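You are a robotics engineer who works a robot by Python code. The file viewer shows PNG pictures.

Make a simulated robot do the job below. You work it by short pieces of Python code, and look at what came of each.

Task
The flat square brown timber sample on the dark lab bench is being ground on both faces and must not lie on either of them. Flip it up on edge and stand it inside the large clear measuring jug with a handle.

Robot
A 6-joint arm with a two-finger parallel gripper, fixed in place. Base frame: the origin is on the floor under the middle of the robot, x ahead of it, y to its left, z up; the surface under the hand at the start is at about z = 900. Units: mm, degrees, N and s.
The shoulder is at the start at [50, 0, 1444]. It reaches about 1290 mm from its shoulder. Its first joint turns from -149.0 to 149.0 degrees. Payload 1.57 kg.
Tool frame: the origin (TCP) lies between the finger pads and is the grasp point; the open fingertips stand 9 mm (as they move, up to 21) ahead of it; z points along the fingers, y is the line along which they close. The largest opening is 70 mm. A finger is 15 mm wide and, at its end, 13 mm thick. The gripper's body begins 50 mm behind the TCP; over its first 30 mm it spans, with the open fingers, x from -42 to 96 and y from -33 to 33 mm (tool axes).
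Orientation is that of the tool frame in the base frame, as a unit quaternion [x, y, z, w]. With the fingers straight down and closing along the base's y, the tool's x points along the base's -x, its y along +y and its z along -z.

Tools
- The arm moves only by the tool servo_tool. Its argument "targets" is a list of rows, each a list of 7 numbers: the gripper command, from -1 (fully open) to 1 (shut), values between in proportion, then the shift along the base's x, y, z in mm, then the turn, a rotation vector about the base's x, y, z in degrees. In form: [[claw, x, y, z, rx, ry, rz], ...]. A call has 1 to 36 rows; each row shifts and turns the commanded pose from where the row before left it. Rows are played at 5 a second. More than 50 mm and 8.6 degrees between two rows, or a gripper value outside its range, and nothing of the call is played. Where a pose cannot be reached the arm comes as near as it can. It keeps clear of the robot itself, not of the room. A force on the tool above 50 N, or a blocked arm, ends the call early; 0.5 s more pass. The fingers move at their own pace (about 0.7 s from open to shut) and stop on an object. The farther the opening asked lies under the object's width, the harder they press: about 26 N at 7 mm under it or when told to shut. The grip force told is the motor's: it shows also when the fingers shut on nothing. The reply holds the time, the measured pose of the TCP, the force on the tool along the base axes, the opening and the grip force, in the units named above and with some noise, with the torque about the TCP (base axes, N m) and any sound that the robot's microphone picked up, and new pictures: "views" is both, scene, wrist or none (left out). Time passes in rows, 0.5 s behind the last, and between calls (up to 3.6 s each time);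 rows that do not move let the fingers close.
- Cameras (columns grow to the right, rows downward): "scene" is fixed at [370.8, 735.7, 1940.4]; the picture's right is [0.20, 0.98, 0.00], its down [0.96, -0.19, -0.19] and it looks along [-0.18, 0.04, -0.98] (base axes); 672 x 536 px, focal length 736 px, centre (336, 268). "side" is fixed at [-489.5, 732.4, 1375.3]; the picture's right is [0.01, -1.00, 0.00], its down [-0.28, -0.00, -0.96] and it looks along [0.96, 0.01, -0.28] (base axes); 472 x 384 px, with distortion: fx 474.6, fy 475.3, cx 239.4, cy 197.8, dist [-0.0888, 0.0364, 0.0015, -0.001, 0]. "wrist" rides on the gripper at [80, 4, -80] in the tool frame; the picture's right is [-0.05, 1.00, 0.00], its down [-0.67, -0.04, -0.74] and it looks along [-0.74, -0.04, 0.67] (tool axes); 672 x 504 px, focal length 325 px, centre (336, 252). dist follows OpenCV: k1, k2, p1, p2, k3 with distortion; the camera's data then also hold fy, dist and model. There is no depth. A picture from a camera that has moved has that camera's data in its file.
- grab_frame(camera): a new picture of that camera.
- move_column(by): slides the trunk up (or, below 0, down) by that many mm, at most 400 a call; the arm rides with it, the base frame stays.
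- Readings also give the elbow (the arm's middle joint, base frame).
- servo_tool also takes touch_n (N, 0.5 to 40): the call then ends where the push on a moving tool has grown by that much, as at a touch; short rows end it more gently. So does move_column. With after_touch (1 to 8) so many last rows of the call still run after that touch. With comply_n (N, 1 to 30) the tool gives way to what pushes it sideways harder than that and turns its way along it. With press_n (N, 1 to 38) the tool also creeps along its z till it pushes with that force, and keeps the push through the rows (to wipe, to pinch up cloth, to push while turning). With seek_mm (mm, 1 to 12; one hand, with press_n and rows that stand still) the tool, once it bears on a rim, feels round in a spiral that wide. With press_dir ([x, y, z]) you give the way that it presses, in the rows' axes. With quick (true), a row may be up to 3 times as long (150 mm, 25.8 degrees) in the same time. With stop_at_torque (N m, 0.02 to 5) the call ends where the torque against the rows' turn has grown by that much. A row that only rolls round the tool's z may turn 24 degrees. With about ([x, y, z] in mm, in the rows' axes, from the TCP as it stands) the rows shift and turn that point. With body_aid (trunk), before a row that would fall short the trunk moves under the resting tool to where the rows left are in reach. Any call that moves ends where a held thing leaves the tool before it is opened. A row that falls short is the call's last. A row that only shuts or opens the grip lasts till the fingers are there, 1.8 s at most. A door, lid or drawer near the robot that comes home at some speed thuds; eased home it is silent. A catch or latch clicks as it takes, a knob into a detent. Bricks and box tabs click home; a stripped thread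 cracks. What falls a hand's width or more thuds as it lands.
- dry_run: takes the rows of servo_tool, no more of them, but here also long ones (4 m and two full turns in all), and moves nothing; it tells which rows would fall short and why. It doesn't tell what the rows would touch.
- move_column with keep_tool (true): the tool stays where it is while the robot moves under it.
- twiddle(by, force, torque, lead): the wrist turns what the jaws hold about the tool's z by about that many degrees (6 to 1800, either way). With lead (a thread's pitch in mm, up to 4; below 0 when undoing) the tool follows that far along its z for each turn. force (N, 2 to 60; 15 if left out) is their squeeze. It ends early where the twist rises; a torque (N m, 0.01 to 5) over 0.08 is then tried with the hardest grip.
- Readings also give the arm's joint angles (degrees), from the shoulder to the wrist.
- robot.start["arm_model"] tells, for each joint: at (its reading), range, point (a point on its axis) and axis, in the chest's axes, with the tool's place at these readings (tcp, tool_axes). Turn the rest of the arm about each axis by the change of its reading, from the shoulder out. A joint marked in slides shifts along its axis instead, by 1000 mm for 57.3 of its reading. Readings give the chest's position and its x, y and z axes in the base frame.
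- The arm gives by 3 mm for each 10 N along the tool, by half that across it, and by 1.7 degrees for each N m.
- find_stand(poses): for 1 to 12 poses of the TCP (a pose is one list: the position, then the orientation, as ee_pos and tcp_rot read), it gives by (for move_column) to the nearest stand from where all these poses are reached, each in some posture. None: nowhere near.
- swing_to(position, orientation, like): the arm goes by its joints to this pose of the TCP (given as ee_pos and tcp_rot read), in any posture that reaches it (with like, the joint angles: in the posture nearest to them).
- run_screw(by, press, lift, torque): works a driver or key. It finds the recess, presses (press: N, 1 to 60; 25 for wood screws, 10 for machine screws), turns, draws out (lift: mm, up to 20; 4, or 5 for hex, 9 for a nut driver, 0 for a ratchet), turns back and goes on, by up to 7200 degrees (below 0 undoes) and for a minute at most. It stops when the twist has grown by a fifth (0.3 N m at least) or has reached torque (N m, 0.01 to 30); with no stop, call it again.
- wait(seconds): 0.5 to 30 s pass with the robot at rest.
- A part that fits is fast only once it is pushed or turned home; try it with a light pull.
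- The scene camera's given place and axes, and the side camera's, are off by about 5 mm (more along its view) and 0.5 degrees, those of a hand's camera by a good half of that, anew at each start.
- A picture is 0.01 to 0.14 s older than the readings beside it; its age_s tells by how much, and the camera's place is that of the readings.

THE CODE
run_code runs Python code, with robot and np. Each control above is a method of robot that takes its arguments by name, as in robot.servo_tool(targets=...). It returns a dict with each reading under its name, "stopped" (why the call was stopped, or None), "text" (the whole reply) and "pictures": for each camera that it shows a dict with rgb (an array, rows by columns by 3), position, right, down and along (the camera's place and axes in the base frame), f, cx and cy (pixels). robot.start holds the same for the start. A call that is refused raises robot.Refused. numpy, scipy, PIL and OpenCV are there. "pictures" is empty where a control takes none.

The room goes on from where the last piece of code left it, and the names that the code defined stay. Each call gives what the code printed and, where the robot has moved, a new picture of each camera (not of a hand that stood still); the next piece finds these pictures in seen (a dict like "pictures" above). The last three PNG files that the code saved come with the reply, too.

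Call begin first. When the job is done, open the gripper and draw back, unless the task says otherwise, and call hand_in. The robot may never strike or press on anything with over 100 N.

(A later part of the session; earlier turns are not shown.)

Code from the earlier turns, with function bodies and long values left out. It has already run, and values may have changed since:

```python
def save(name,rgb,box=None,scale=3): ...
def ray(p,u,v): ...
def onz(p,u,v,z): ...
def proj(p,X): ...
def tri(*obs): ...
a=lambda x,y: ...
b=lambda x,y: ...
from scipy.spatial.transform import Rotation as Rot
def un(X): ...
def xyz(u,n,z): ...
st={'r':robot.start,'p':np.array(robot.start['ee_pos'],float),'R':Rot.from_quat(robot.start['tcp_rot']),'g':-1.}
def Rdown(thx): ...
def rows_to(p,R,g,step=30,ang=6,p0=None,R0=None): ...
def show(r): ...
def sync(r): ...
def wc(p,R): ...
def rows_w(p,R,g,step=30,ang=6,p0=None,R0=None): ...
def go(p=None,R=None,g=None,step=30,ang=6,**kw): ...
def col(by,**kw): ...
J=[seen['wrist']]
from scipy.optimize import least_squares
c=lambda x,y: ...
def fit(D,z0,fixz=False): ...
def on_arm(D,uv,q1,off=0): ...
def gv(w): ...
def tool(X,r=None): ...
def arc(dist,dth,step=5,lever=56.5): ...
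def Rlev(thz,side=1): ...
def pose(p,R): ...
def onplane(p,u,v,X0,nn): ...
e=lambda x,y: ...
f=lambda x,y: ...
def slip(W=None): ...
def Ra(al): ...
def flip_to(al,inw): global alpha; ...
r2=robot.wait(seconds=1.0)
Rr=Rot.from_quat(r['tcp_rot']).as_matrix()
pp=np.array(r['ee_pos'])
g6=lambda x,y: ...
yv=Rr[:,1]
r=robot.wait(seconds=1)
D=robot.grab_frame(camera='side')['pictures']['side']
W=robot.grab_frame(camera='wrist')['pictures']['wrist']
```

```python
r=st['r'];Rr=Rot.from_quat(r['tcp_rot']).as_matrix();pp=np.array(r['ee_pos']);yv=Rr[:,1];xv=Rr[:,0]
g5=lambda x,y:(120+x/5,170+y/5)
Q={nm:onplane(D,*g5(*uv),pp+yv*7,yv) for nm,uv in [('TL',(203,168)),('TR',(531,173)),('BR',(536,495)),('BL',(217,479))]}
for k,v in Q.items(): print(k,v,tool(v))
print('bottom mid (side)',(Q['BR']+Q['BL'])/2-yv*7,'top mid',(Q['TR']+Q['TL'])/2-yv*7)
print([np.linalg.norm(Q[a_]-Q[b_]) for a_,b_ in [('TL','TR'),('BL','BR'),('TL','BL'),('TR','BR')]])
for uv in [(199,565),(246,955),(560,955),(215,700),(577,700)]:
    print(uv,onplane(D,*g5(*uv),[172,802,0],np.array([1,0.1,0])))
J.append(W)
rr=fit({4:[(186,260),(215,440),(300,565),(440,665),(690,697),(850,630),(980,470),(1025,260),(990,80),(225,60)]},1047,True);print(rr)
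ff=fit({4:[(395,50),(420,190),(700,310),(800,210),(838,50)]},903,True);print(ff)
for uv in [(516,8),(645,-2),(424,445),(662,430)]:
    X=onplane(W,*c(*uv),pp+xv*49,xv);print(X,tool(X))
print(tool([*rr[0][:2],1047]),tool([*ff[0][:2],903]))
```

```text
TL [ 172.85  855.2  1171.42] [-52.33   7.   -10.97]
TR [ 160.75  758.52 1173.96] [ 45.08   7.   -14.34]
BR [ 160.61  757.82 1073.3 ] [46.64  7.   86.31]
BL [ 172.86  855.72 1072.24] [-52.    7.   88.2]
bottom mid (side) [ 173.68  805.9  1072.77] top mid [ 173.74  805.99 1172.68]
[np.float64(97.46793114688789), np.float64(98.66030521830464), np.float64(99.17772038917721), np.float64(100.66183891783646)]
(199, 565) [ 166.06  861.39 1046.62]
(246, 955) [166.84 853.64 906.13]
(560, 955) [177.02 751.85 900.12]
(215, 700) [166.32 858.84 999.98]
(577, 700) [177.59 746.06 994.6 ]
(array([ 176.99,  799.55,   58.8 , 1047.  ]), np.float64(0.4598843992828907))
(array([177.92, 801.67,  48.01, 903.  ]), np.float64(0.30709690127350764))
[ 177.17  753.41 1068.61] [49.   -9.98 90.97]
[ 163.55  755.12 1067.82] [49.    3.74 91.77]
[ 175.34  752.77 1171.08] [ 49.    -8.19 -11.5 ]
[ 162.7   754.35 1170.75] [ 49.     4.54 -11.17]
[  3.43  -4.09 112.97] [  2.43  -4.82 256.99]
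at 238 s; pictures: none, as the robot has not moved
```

```python
r=go(st['p']+[0.5,-3.2,0],step=1.5)
r=col(-50,touch_n=3)
if not r['stopped']: r=col(-50,touch_n=3)
def look():
    global D,W
    r=robot.wait(seconds=1.2);st['r']=r;print('mean',r['mean force'],r['ee_pos'],r['torque'],slip()[0])
    D=robot.grab_frame(camera='side')['pictures']['side'];save('a.png',D['rgb'],(120,210,280,384),6)
    W=robot.grab_frame(camera='wrist')['pictures']['wrist'];save('b.png',W['rgb'],(136,0,536,350),3)
look()
```

```text
t 239.0 stop None pos [172.2, 800.1, 1159.6] un [-444.96   74.89 1159.6 ] F [0.1, 0.2, -1.3] T [-0.01, 0.01, -0.05] w 13.8 gf 19.7 q [-81.3, 0.0, 9.5, 9.3, 0.1, -89.6, -1.6]
t 242.6 stop None pos [171.4, 800.0, 1109.9] un [-445.46   74.25 1109.9 ] F [0.3, -0.1, -1.2] T [-0.02, -0.02, -0.01] w 13.8 gf 19.3 q [-81.3, 0.0, 9.5, 9.3, 0.1, -89.6, -1.6]
t 246.3 stop None pos [171.4, 800.1, 1059.8] un [-445.53   74.32 1059.8 ] F [0.3, -0.3, -1.7] T [0.03, 0.01, 0.0] w 13.8 gf 19.4 q [-81.3, 0.0, 9.5, 9.3, 0.1, -89.6, -1.6]
mean [-0.19, 0.19, -0.88] [171.4, 800.1, 1059.8] [0.0, 0.01, 0.01] 324.3
at 248 s; pictures: scene, wrist, side, a.png, b.png
```

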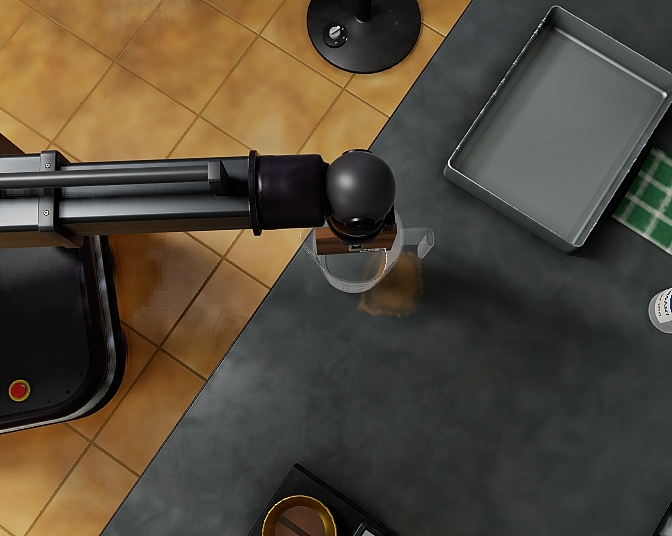

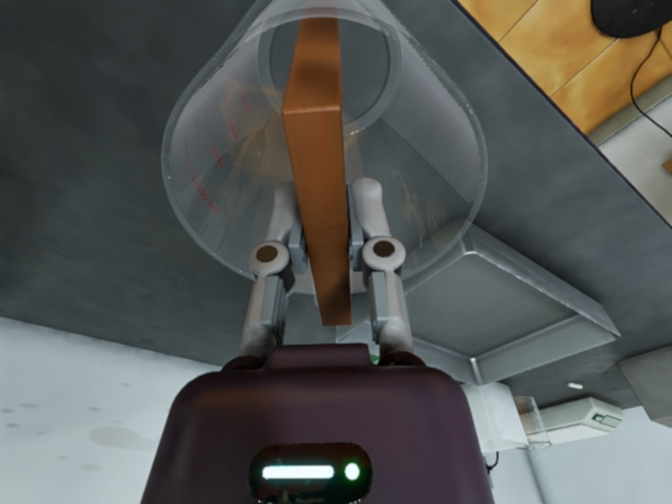

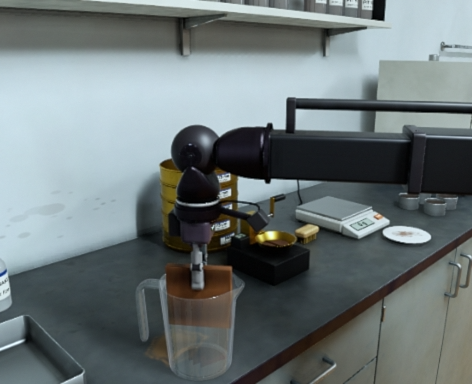

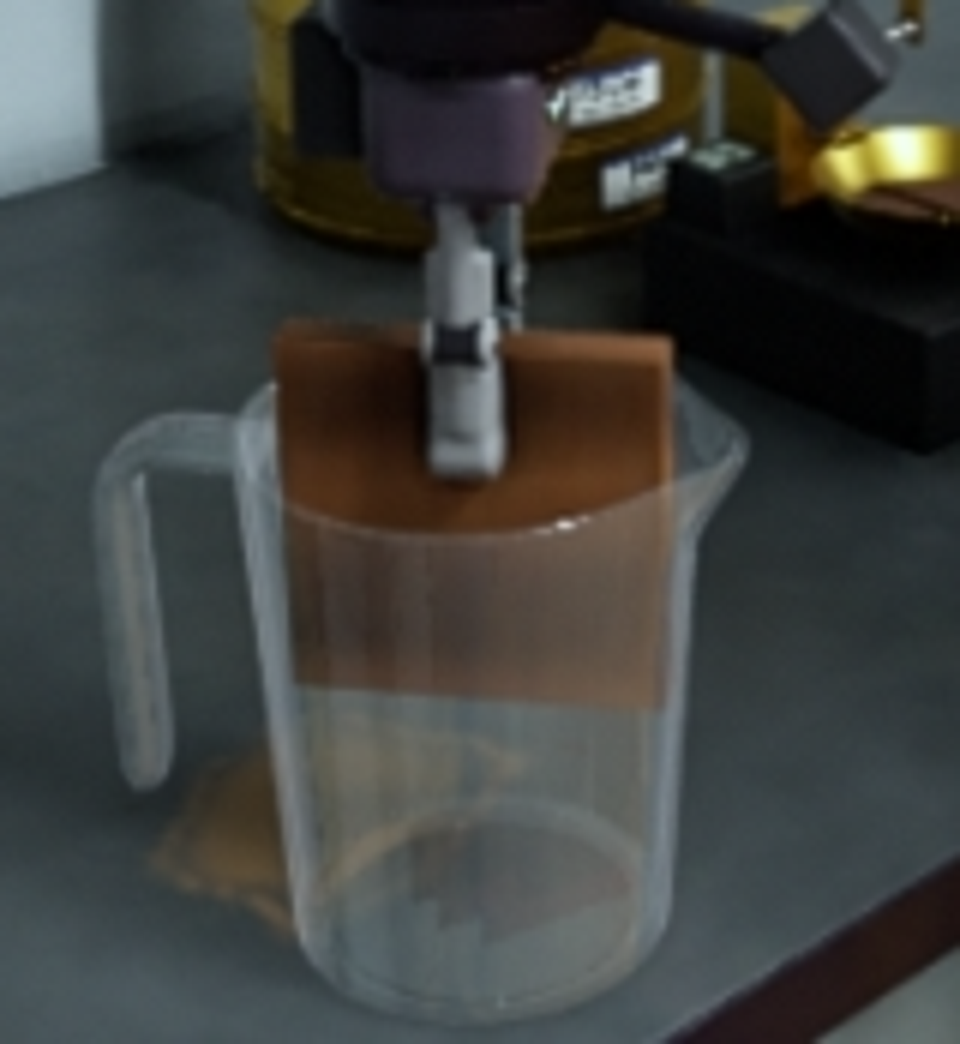

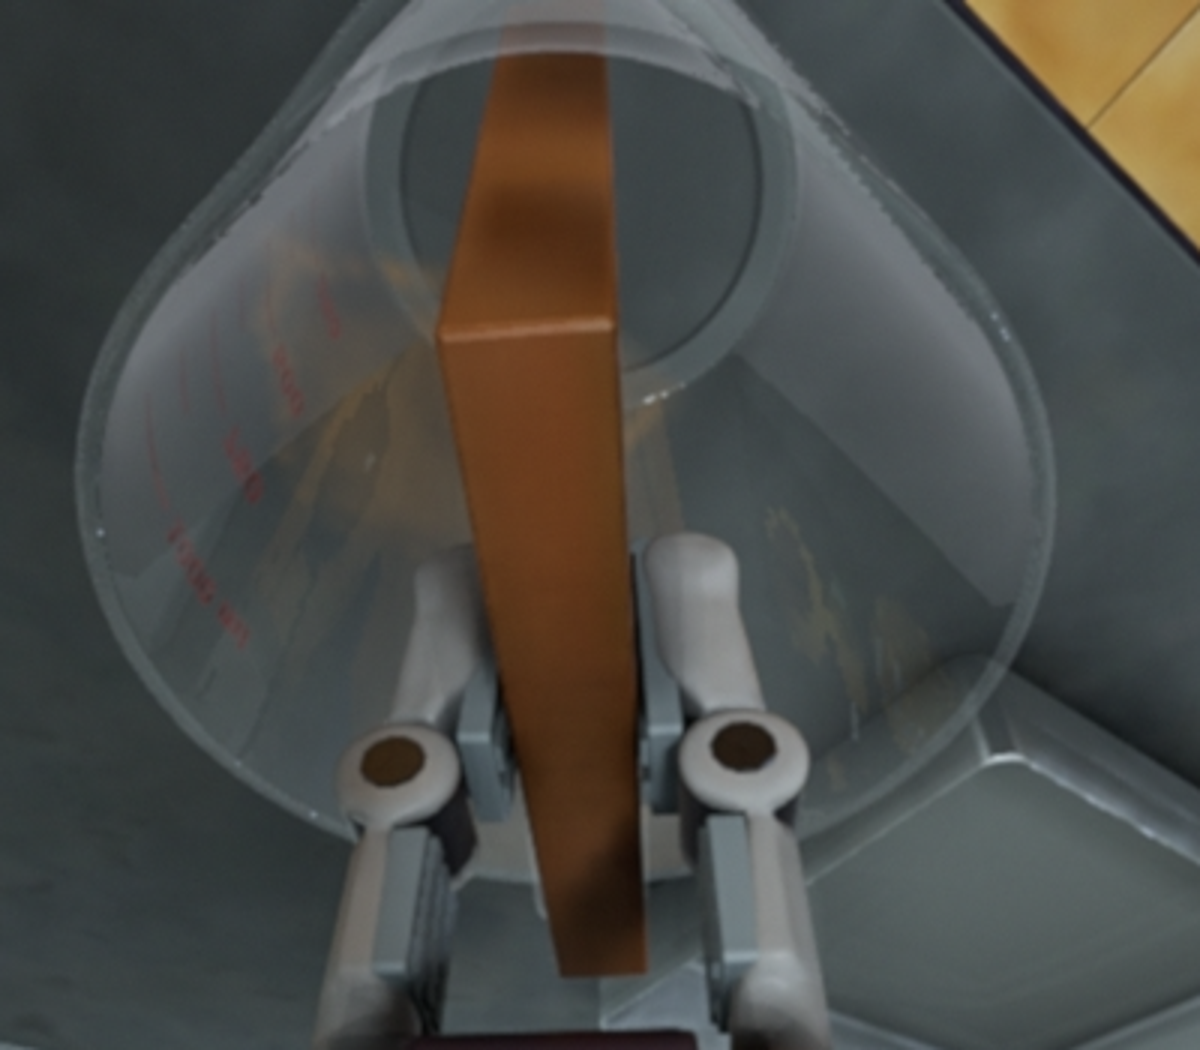

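```python
r=st['r'];Rr=Rot.from_quat(r['tcp_rot']).as_matrix();pp=np.array(r['ee_pos']);yv=Rr[:,1]
print('camera low corner',tool(onplane(D,120+825/6,210+135/6,pp+yv*14,yv)))
for dz_ in (-20,-10,-8,-6,-5,-5,-4,-4):
    r=col(dz_,touch_n=3)
    r2=robot.wait(seconds=1.2);print('    mean',r2['mean force'])
    if r['stopped'] or r2['mean force'][2]>-0.3 or np.hypot(*r2['mean force'][:2])>1: break
look()
```

```text
camera low corner [ 88.28  14.   -77.84]
t 249.3 stop the force on the tool changed by as much as was asked; the commanded pose is now the measured one pos [172.5, 799.6, 1043.1] un [-444.4    74.75 1043.1 ] F [-0.7, 0.5, -3.6] T [-0.01, -0.03, -0.02] w 13.8 gf 19.8 q [-81.3, 0.0, 9.5, 9.3, 0.1, -89.7, -1.6]
    mean [-0.23, 0.09, -2.51]
mean [-0.22, -0.01, -2.08] [172.5, 799.7, 1043.1] [0.0, 0.0, 0.0] 324.5
at 252 s; pictures: scene, wrist, side, a.png, b.png
```

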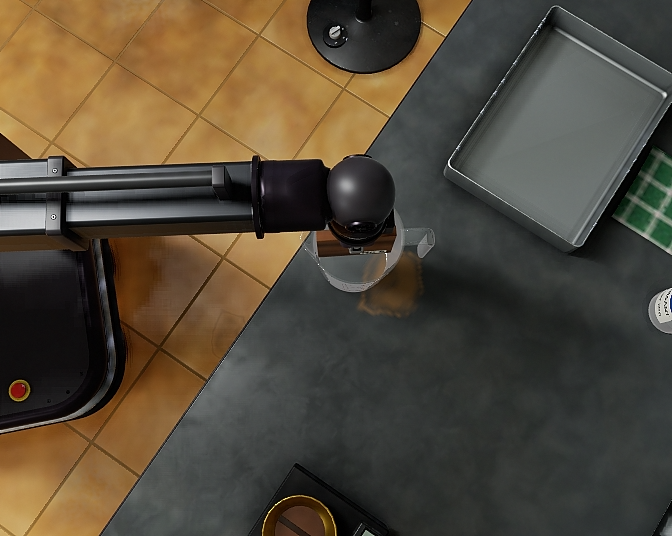

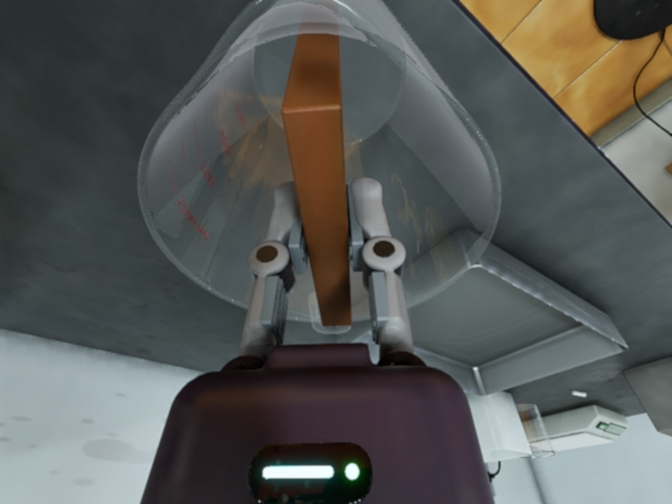

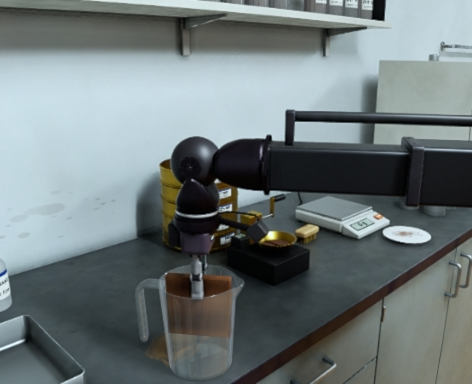

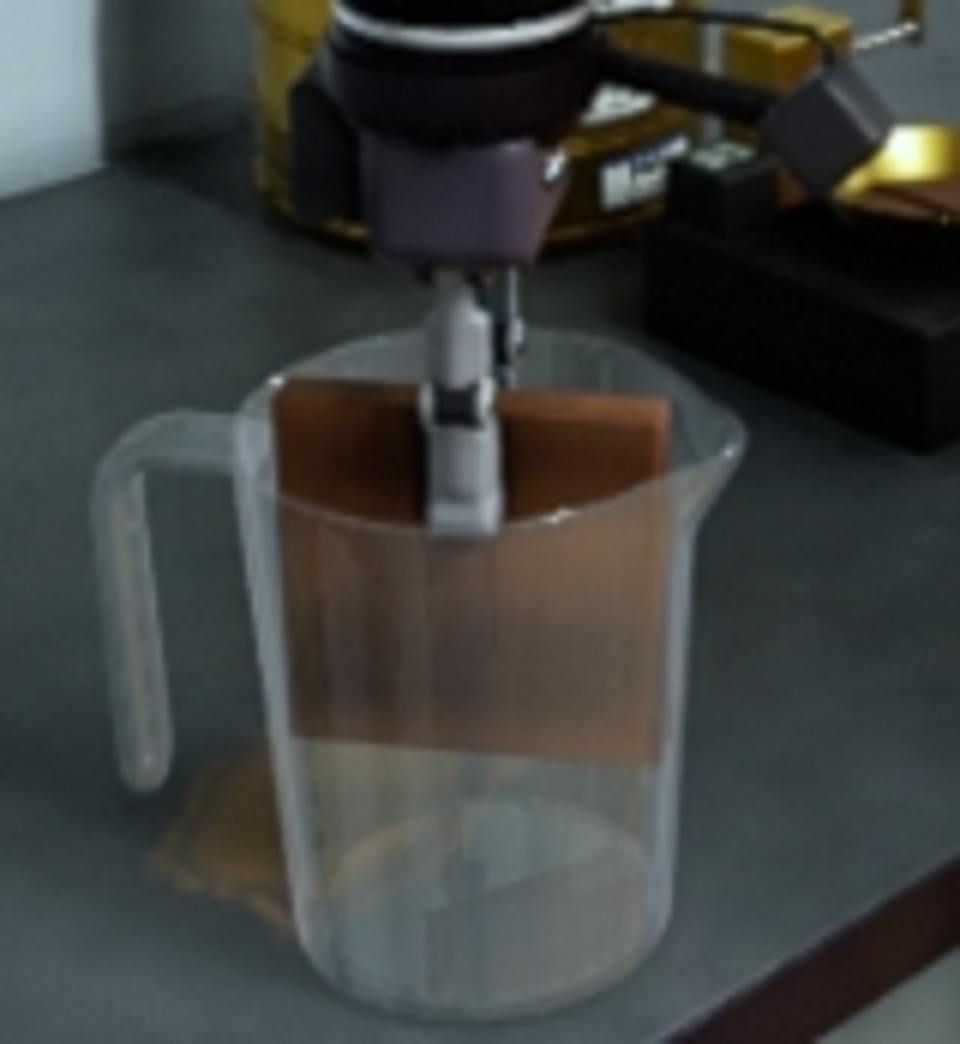

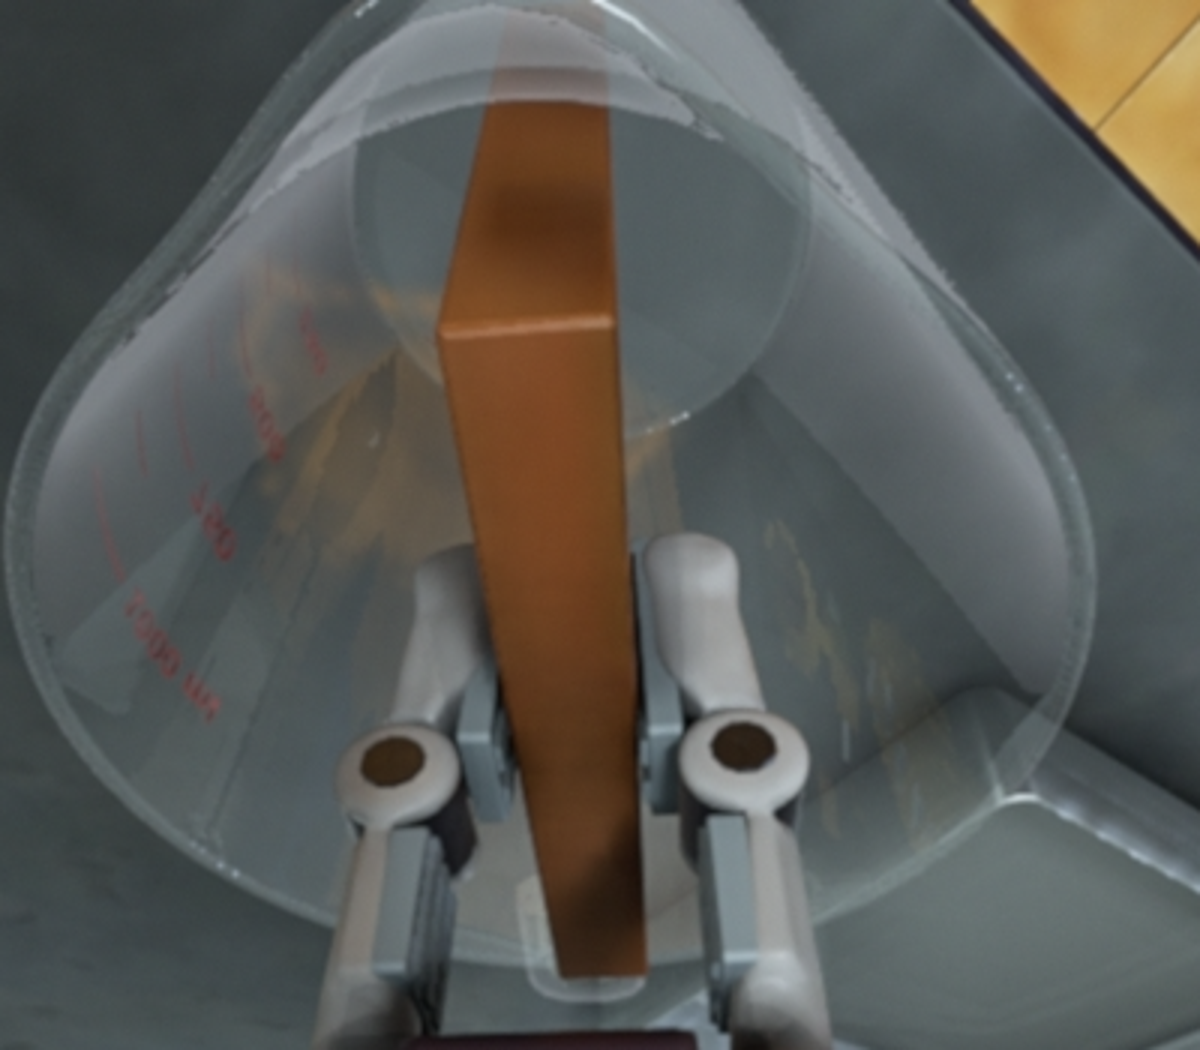

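```python
sync(st['r']);st['R']=Rdown(263)
def mf(t=2.0):
    r=robot.wait(seconds=t);st['r']=r;return np.array(r['mean force']),r['ee_pos'],r['chest position'][2]
print(mf(3))
for i in range(6):
    r=robot.move_column(by=-1.0)
    m=mf();print(m)
    if m[0][2]>-1.0: break
look()
```

```text
(array([-0.11, -0.14, -1.86]), [172.4, 799.6, 1043.2], 1229.8)
(array([-0.2 , -0.32, -1.08]), [172.5, 799.5, 1043.2], 1229.8)
(array([ 0.48, -0.16,  2.03]), [171.6, 799.4, 1042.6], 1229.0)
mean [0.68, -0.51, 0.66] [171.6, 799.4, 1042.6] [-0.04, -0.02, 0.01] 324.4
at 261 s; pictures: scene, wrist, side, a.png, b.png
```

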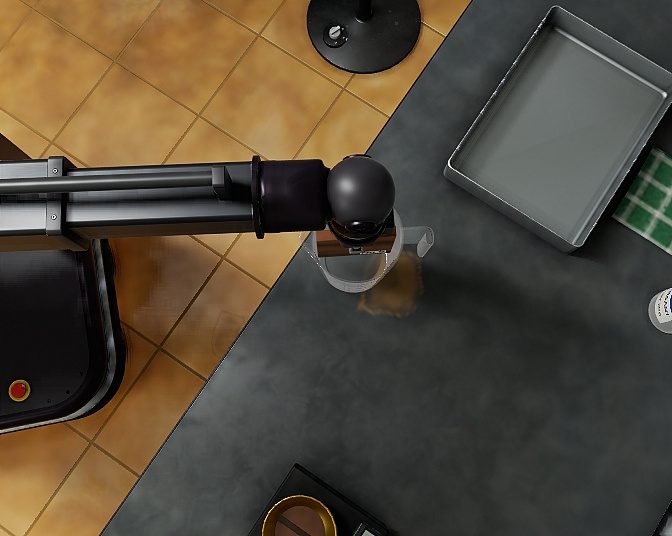

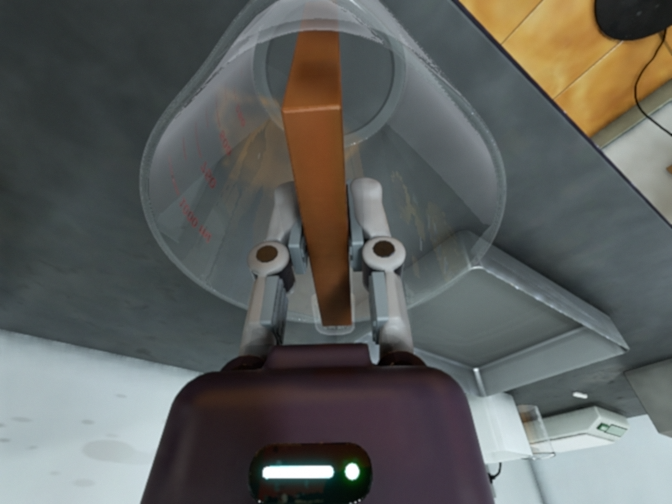

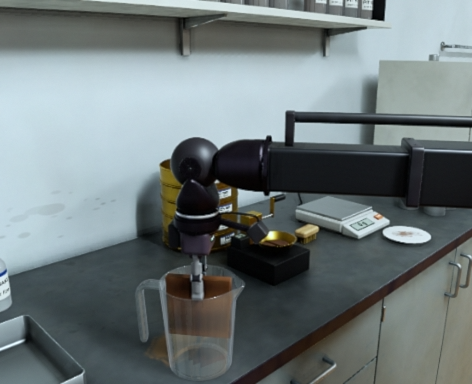

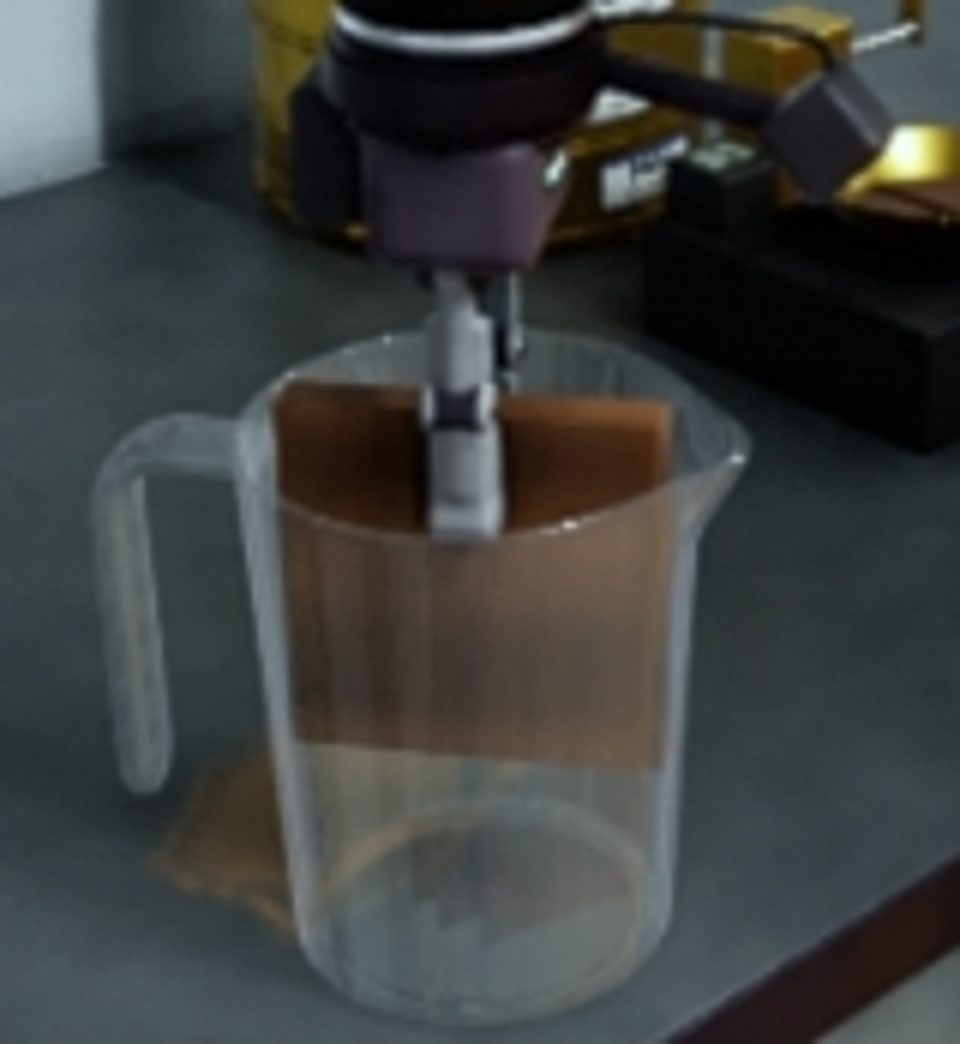

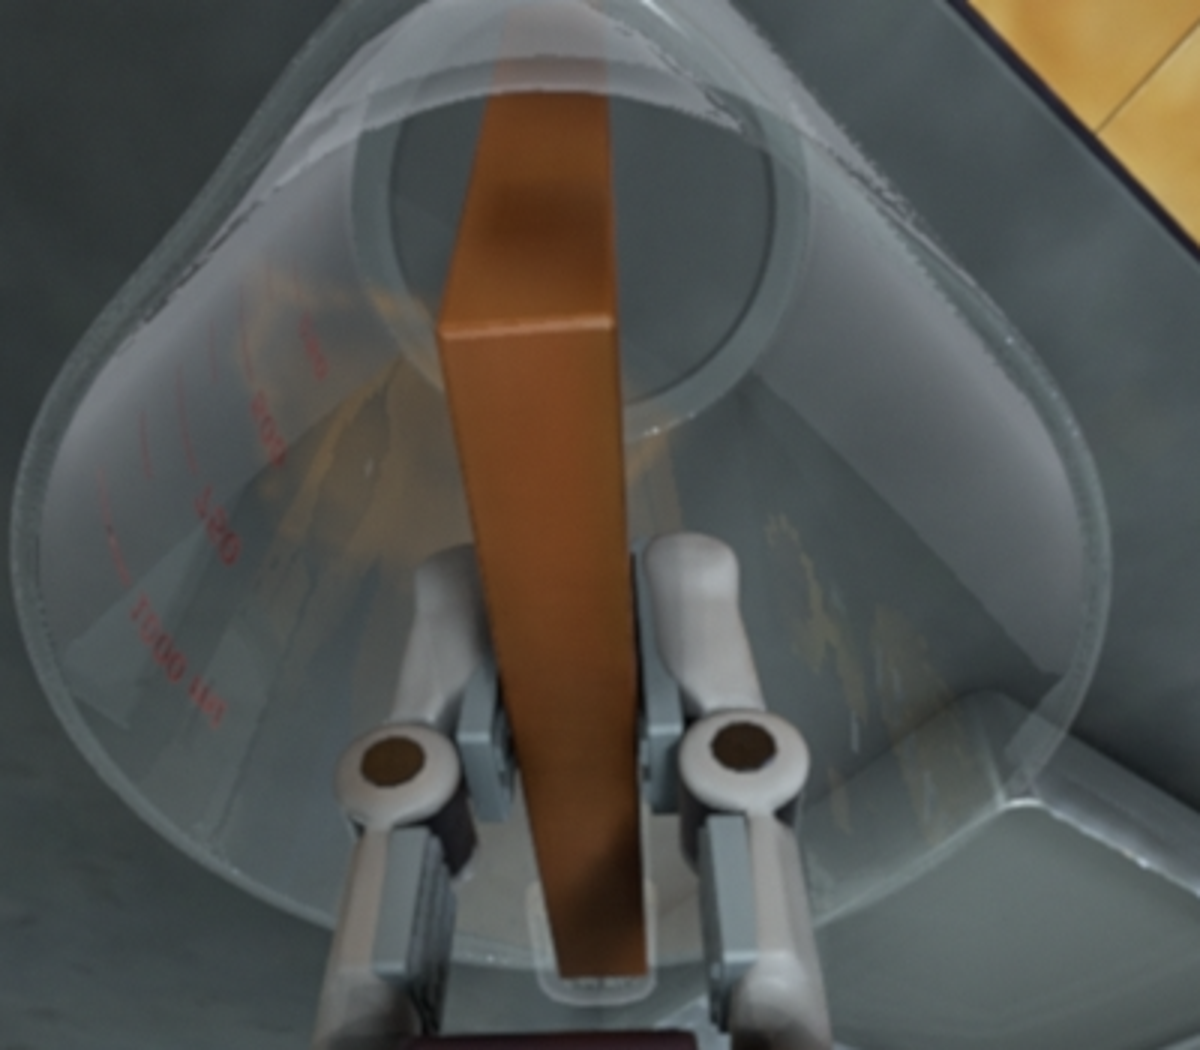

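```python
for i in range(5):
    r=robot.move_column(by=1.5)
    m=mf(2);m2=mf(4);print(m,m2[0])
    if i>=1 and m2[0][2]<-1.6: break
look()
```

```text
(array([ 0.01, -0.13, -2.34]), [172.0, 802.0, 1043.1], 1229.9) [-0.22  0.03 -1.45]
(array([ 0.11,  0.07, -1.03]), [173.3, 801.4, 1044.6], 1232.1) [-0.07  0.03 -0.79]
(array([ 0.17, -0.04, -1.03]), [171.5, 799.9, 1047.0], 1233.4) [-0.06  0.09 -0.94]
(array([ 0.02, -0.13, -0.82]), [172.7, 801.2, 1048.7], 1236.4) [ 0.02 -0.2  -0.96]
(array([-0.23, -0.07, -0.99]), [172.7, 799.7, 1047.7], 1235.9) [-0.05 -0.12 -1.04]
mean [-0.03, -0.19, -0.66] [172.7, 799.7, 1047.7] [-0.03, -0.01, -0.02] 324.6
at 295 s; pictures: scene, wrist, side, a.png, b.png
```

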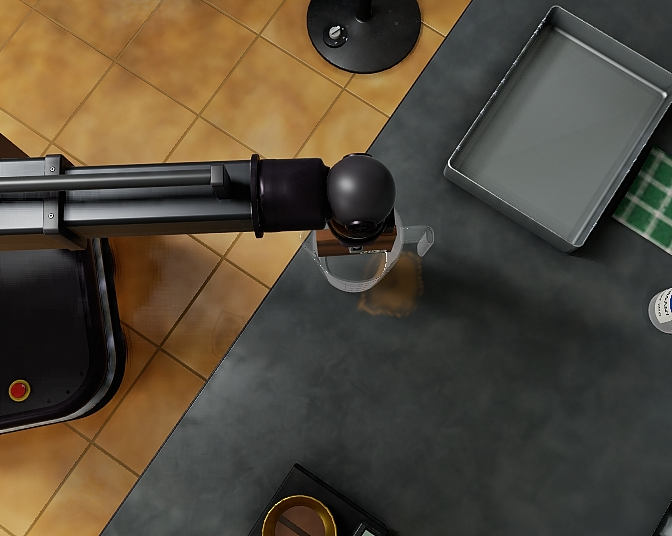

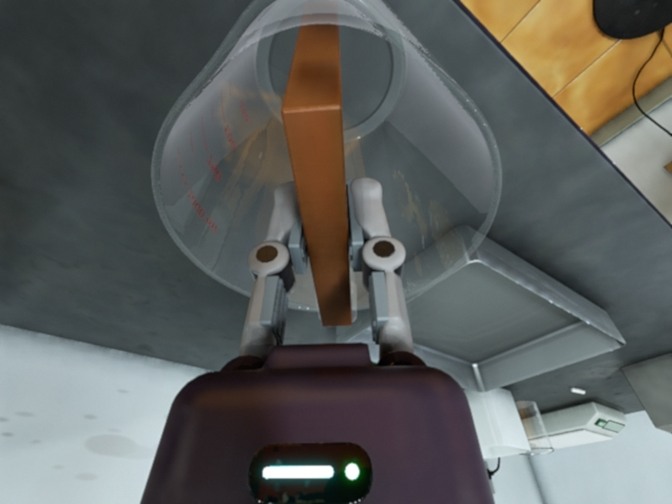

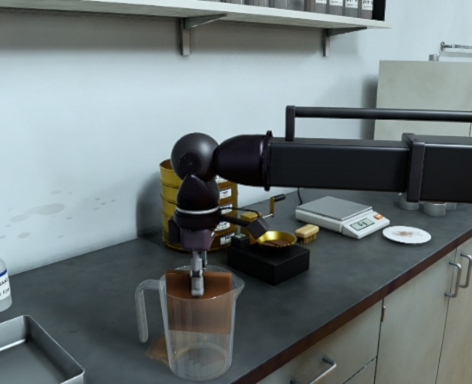

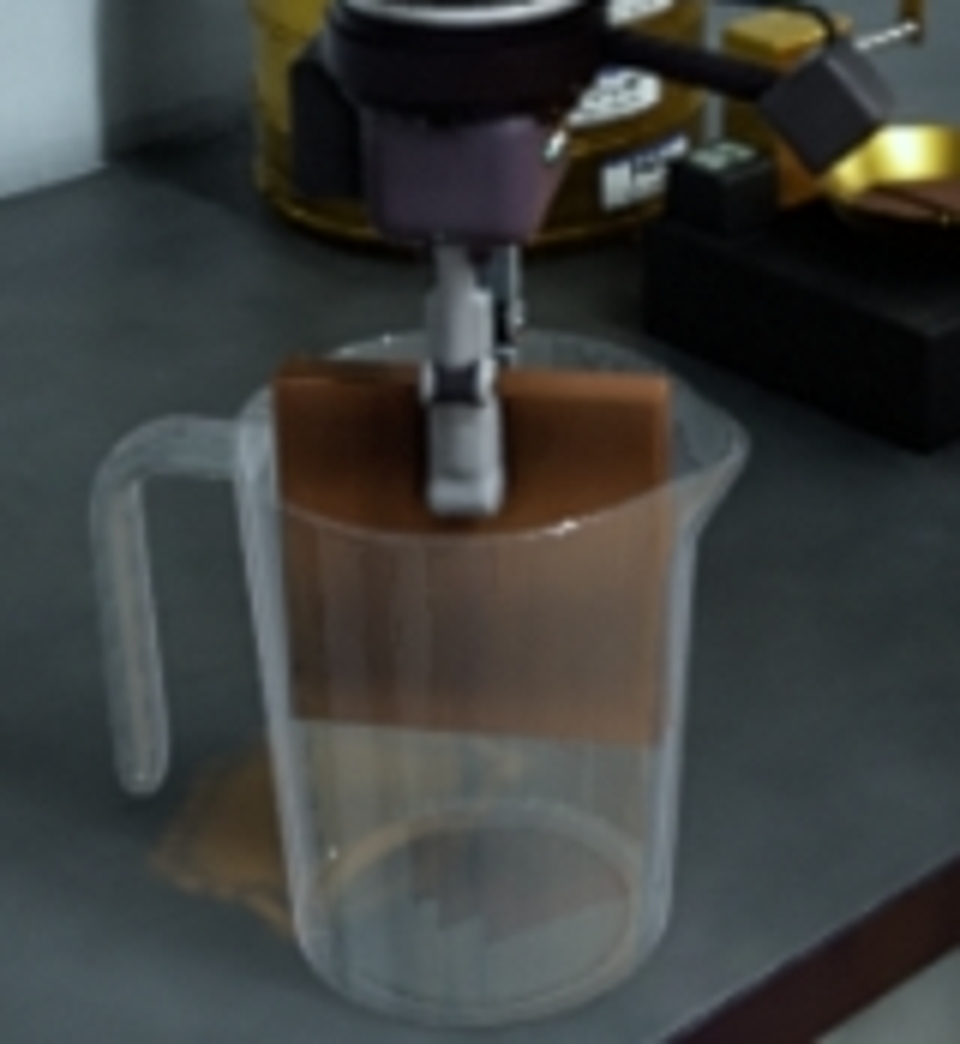

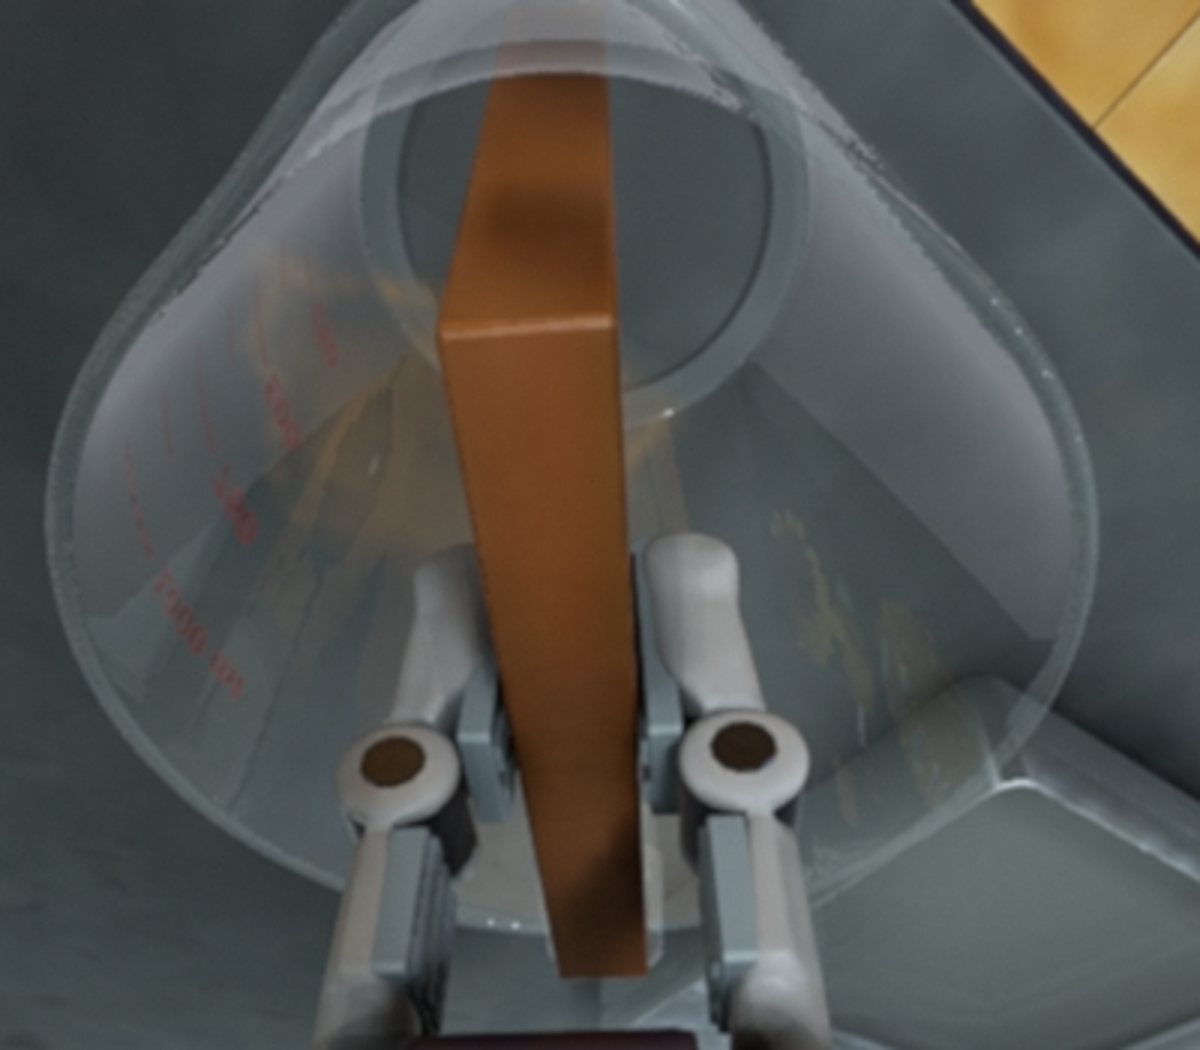

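```python
sync(st['r']);st['R']=Rdown(263)
CX=np.array([172.0,799.8,0])
def unseat(ztop=1062):
    for i in range(12):
        r=robot.move_column(by=1.5);m=mf(2.5)
        k=0
        while m[0][2]<-1.4 and k<3: m=mf(3);k+=1
        if i>=2 and abs(m[0][2]+1)<0.4: break
    dz_=ztop-m[1][2]
    if dz_>2: r=robot.move_column(by=float(dz_),touch_n=3);st['r']=r
    st['p'][2]=st['r']['ee_pos'][2]
def probe(thx,zfast=1050):
    sync(st['r']);
    r=go(CX,Rdown(thx),ang=1.5,step=2)
    r=robot.move_column(by=float(zfast-r['ee_pos'][2]),touch_n=3)
    log=[]
    for i in range(32):
        m=mf(1.5);log.append((m[1][2],round(m[0][2],2)))
        if m[0][2]>-0.35 or m[0][2]<-1.7 or m[1][2]<992: break
        r=robot.move_column(by=-2.0)
    print(thx,log[-6:],m[0],m[1],slip()[0]);return m[1][2]
r=col(14,touch_n=3)
res={}
for a_ in (270.5,278):
    res[a_]=probe(a_);unseat()
look()
```

```text
t 296.8 stop None pos [172.7, 799.8, 1063.5] un [-444.4    75.03 1063.5 ] F [-1.5, 0.4, -1.9] T [-0.03, 0.03, 0.01] w 13.8 gf 19.7 q [-81.3, 0.0, 9.5, 9.3, 0.1, -89.6, -1.7]
t 298.5 stop None pos [171.8, 799.7, 1064.7] un [-444.96   74.33 1064.7 ] F [-1.0, 0.5, 0.1] T [0.01, 0.0, 0.02] w 13.8 gf 19.7 q [-81.3, 0.0, 9.5, 9.4, 0.0, -90.0, -9.1]
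270.5 [(1050.3, np.float64(-0.95)), (1047.6, np.float64(-0.9)), (1044.9, np.float64(-1.14)), (1043.5, np.float64(0.34))] [ 0.07 -0.36  0.34] [171.9, 800.5, 1043.5] 324.8
t 319.9 stop None pos [172.1, 799.4, 1060.2] un [-444.54   74.33 1060.2 ] F [0.4, 0.8, -1.5] T [0.0, -0.01, -0.01] w 13.8 gf 19.5 q [-81.3, 0.0, 9.5, 9.4, 0.0, -90.1, -16.9]
278 [(1052.0, np.float64(-1.12)), (1048.4, np.float64(-0.79)), (1047.3, np.float64(-0.89)), (1046.0, np.float64(-0.9)), (1043.6, np.float64(1.83))] [0.03 0.05 1.83] [171.1, 799.8, 1043.6] 325.1
mean [0.15, -0.07, -0.72] [171.8, 799.4, 1062.7] [-0.01, 0.02, -0.02] 325.2
at 349 s; pictures: scene, wrist, side, a.png, b.png
```

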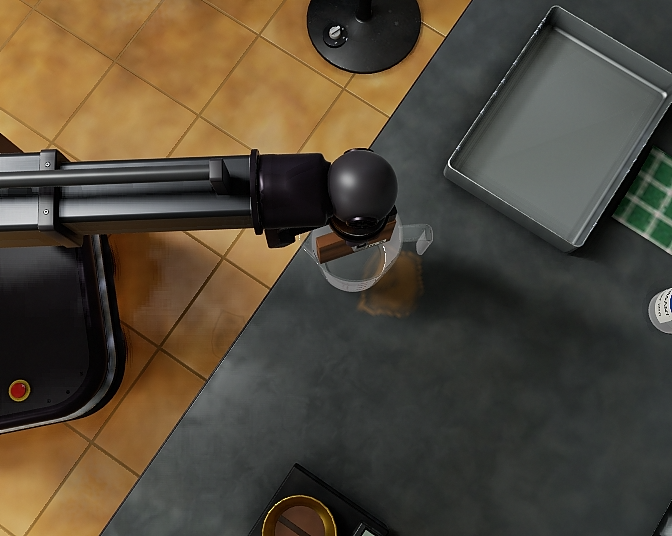

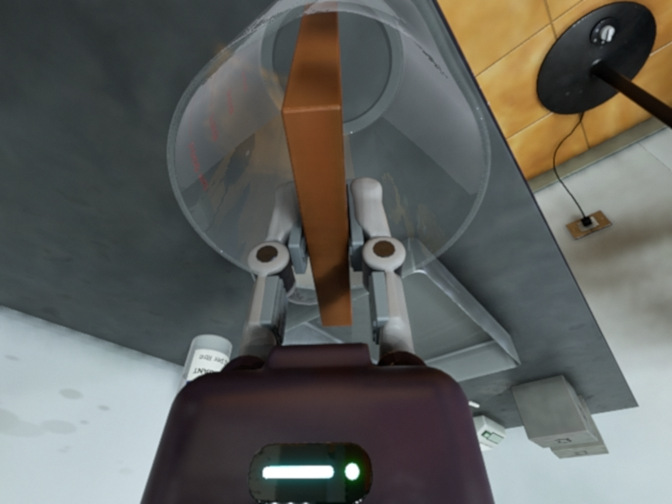

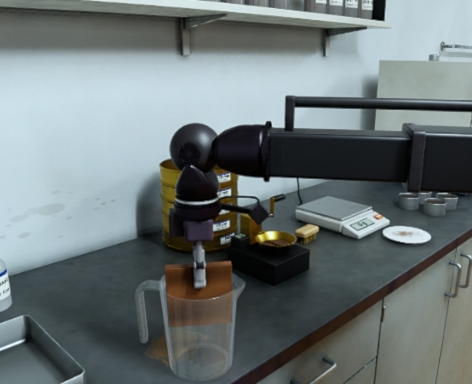

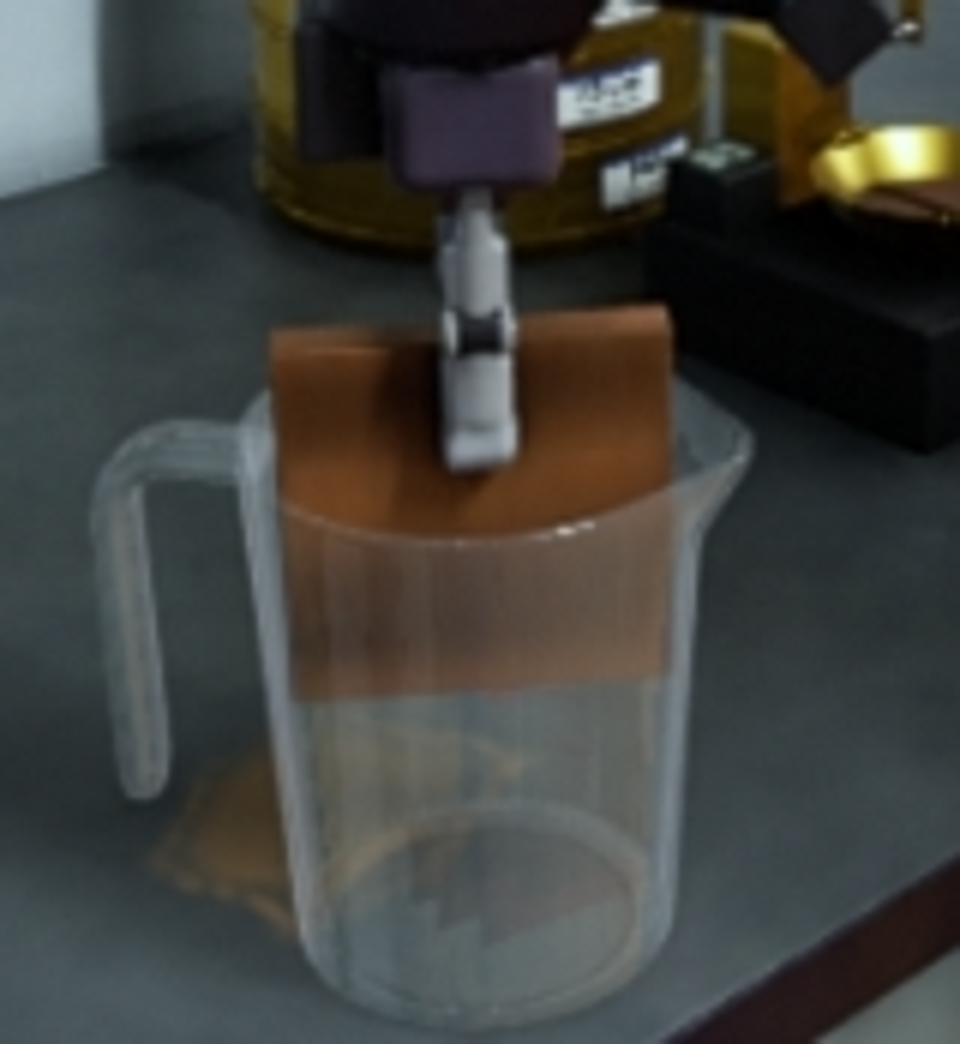

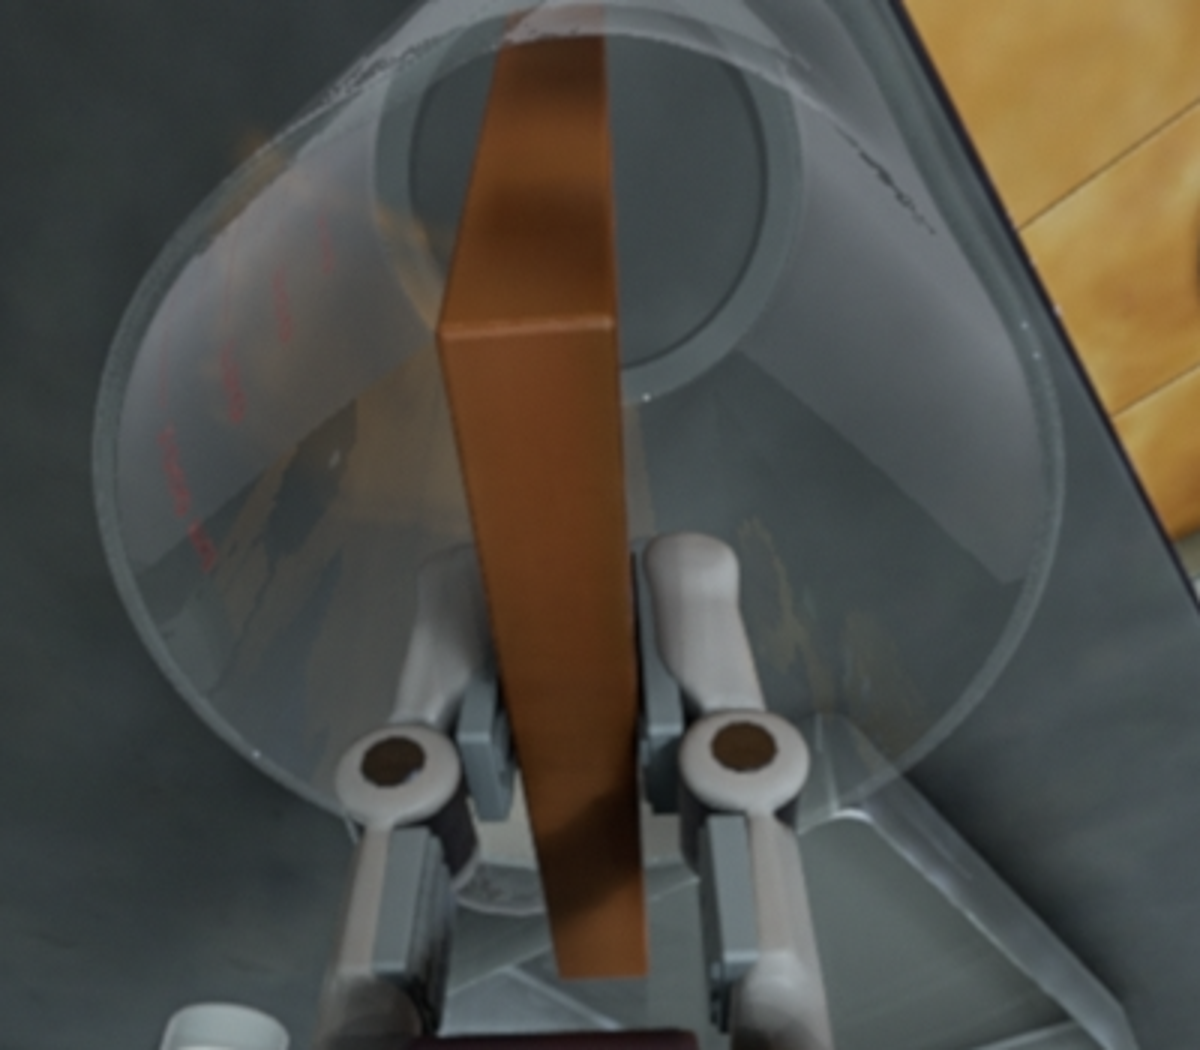

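```python
r=st['r'];Rr=Rot.from_quat(r['tcp_rot']).as_matrix();pp=np.array(r['ee_pos']);xv=Rr[:,0];yv=Rr[:,1]
h3=lambda x,y:(136+x/3,y/3)
def circ(pts,z):
    X=np.array([onz(W,*h3(*uv),z)[:2] for uv in pts]);o=least_squares(lambda x:np.linalg.norm(X-x[:2],axis=1)-x[2],[172,800,50]);return o.x
a1=circ([(93,450),(130,620),(250,760),(900,772),(1020,630),(1065,450),(1035,310),(140,290)],1047)
a2=circ([(375,170),(400,285),(648,398),(760,310),(803,170),(790,100)],903)
print(a1,tool([*a1[:2],1047]),a2,tool([*a2[:2],903]))
off=(tool([*a1[:2],1047])[1]*0.36+tool([*a2[:2],903])[1]*0.64)-(-3.1);print('lateral offset',off)
CX=pp+yv*np.clip(off,-2,2)
z=probe(278)
log=[]
for i in range(14):
    m=mf(2.5);log.append((m[1][2],m[2],m[0].tolist()));print(log[-1])
    if m[0][2]>3.0:
        m=mf(5);print('   after 5 s',m)
        if m[0][2]>2.5: break
    robot.move_column(by=-1.0)
look()
```

```text
[174.19 797.71  57.21] [ 1.97 -2.13 15.71] [174.24 801.4   47.84] [ -2.08  -2.73 159.69]
lateral offset 0.5846872478088581
t 349.7 stop None pos [170.9, 800.1, 1063.1] un [-445.88   73.97 1063.1 ] F [0.0, -0.5, -0.8] T [-0.01, 0.02, 0.0] w 13.8 gf 19.8 q [-81.3, 0.0, 9.5, 9.4, 0.0, -90.1, -16.8]
278 [(1050.5, np.float64(-0.85)), (1047.0, np.float64(-1.28)), (1046.4, np.float64(-1.02)), (1043.5, np.float64(-1.14)), (1041.4, np.float64(2.68))] [0.19 0.04 2.68] [171.7, 799.8, 1041.4] 325.1
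(1041.3, 1228.8, [0.26, 0.03, 0.29])
(1040.0, 1227.5, [0.38, 0.0, 0.79])
(1039.6, 1225.8, [0.2, 0.23, 4.33])
   after 5 s (array([ 0.26, -0.01,  1.26]), [172.6, 800.2, 1040.3], 1225.8)
(1038.7, 1224.5, [0.06, 0.56, 6.32])
   after 5 s (array([-0.14,  0.03,  1.85]), [171.2, 798.8, 1038.7], 1224.5)
(1038.0, 1224.4, [-0.61, 0.42, 4.82])
   after 5 s (array([-0.36,  0.14,  1.16]), [172.0, 799.5, 1037.9], 1224.4)
(1036.7, 1222.5, [-0.01, 0.09, 5.59])
   after 5 s (array([ 0.06, -0.05,  1.99]), [172.7, 799.1, 1036.6], 1222.5)
(1036.4, 1221.7, [-0.11, 0.57, 8.63])
   after 5 s (array([-0.3 ,  0.25,  3.42]), [172.1, 799.5, 1036.3], 1221.7)
mean [-0.15, 0.19, 3.03] [172.1, 799.5, 1036.3] [0.01, -0.04, -0.04] 324.8
at 408 s; pictures: scene, wrist, side, a.png, b.png
```

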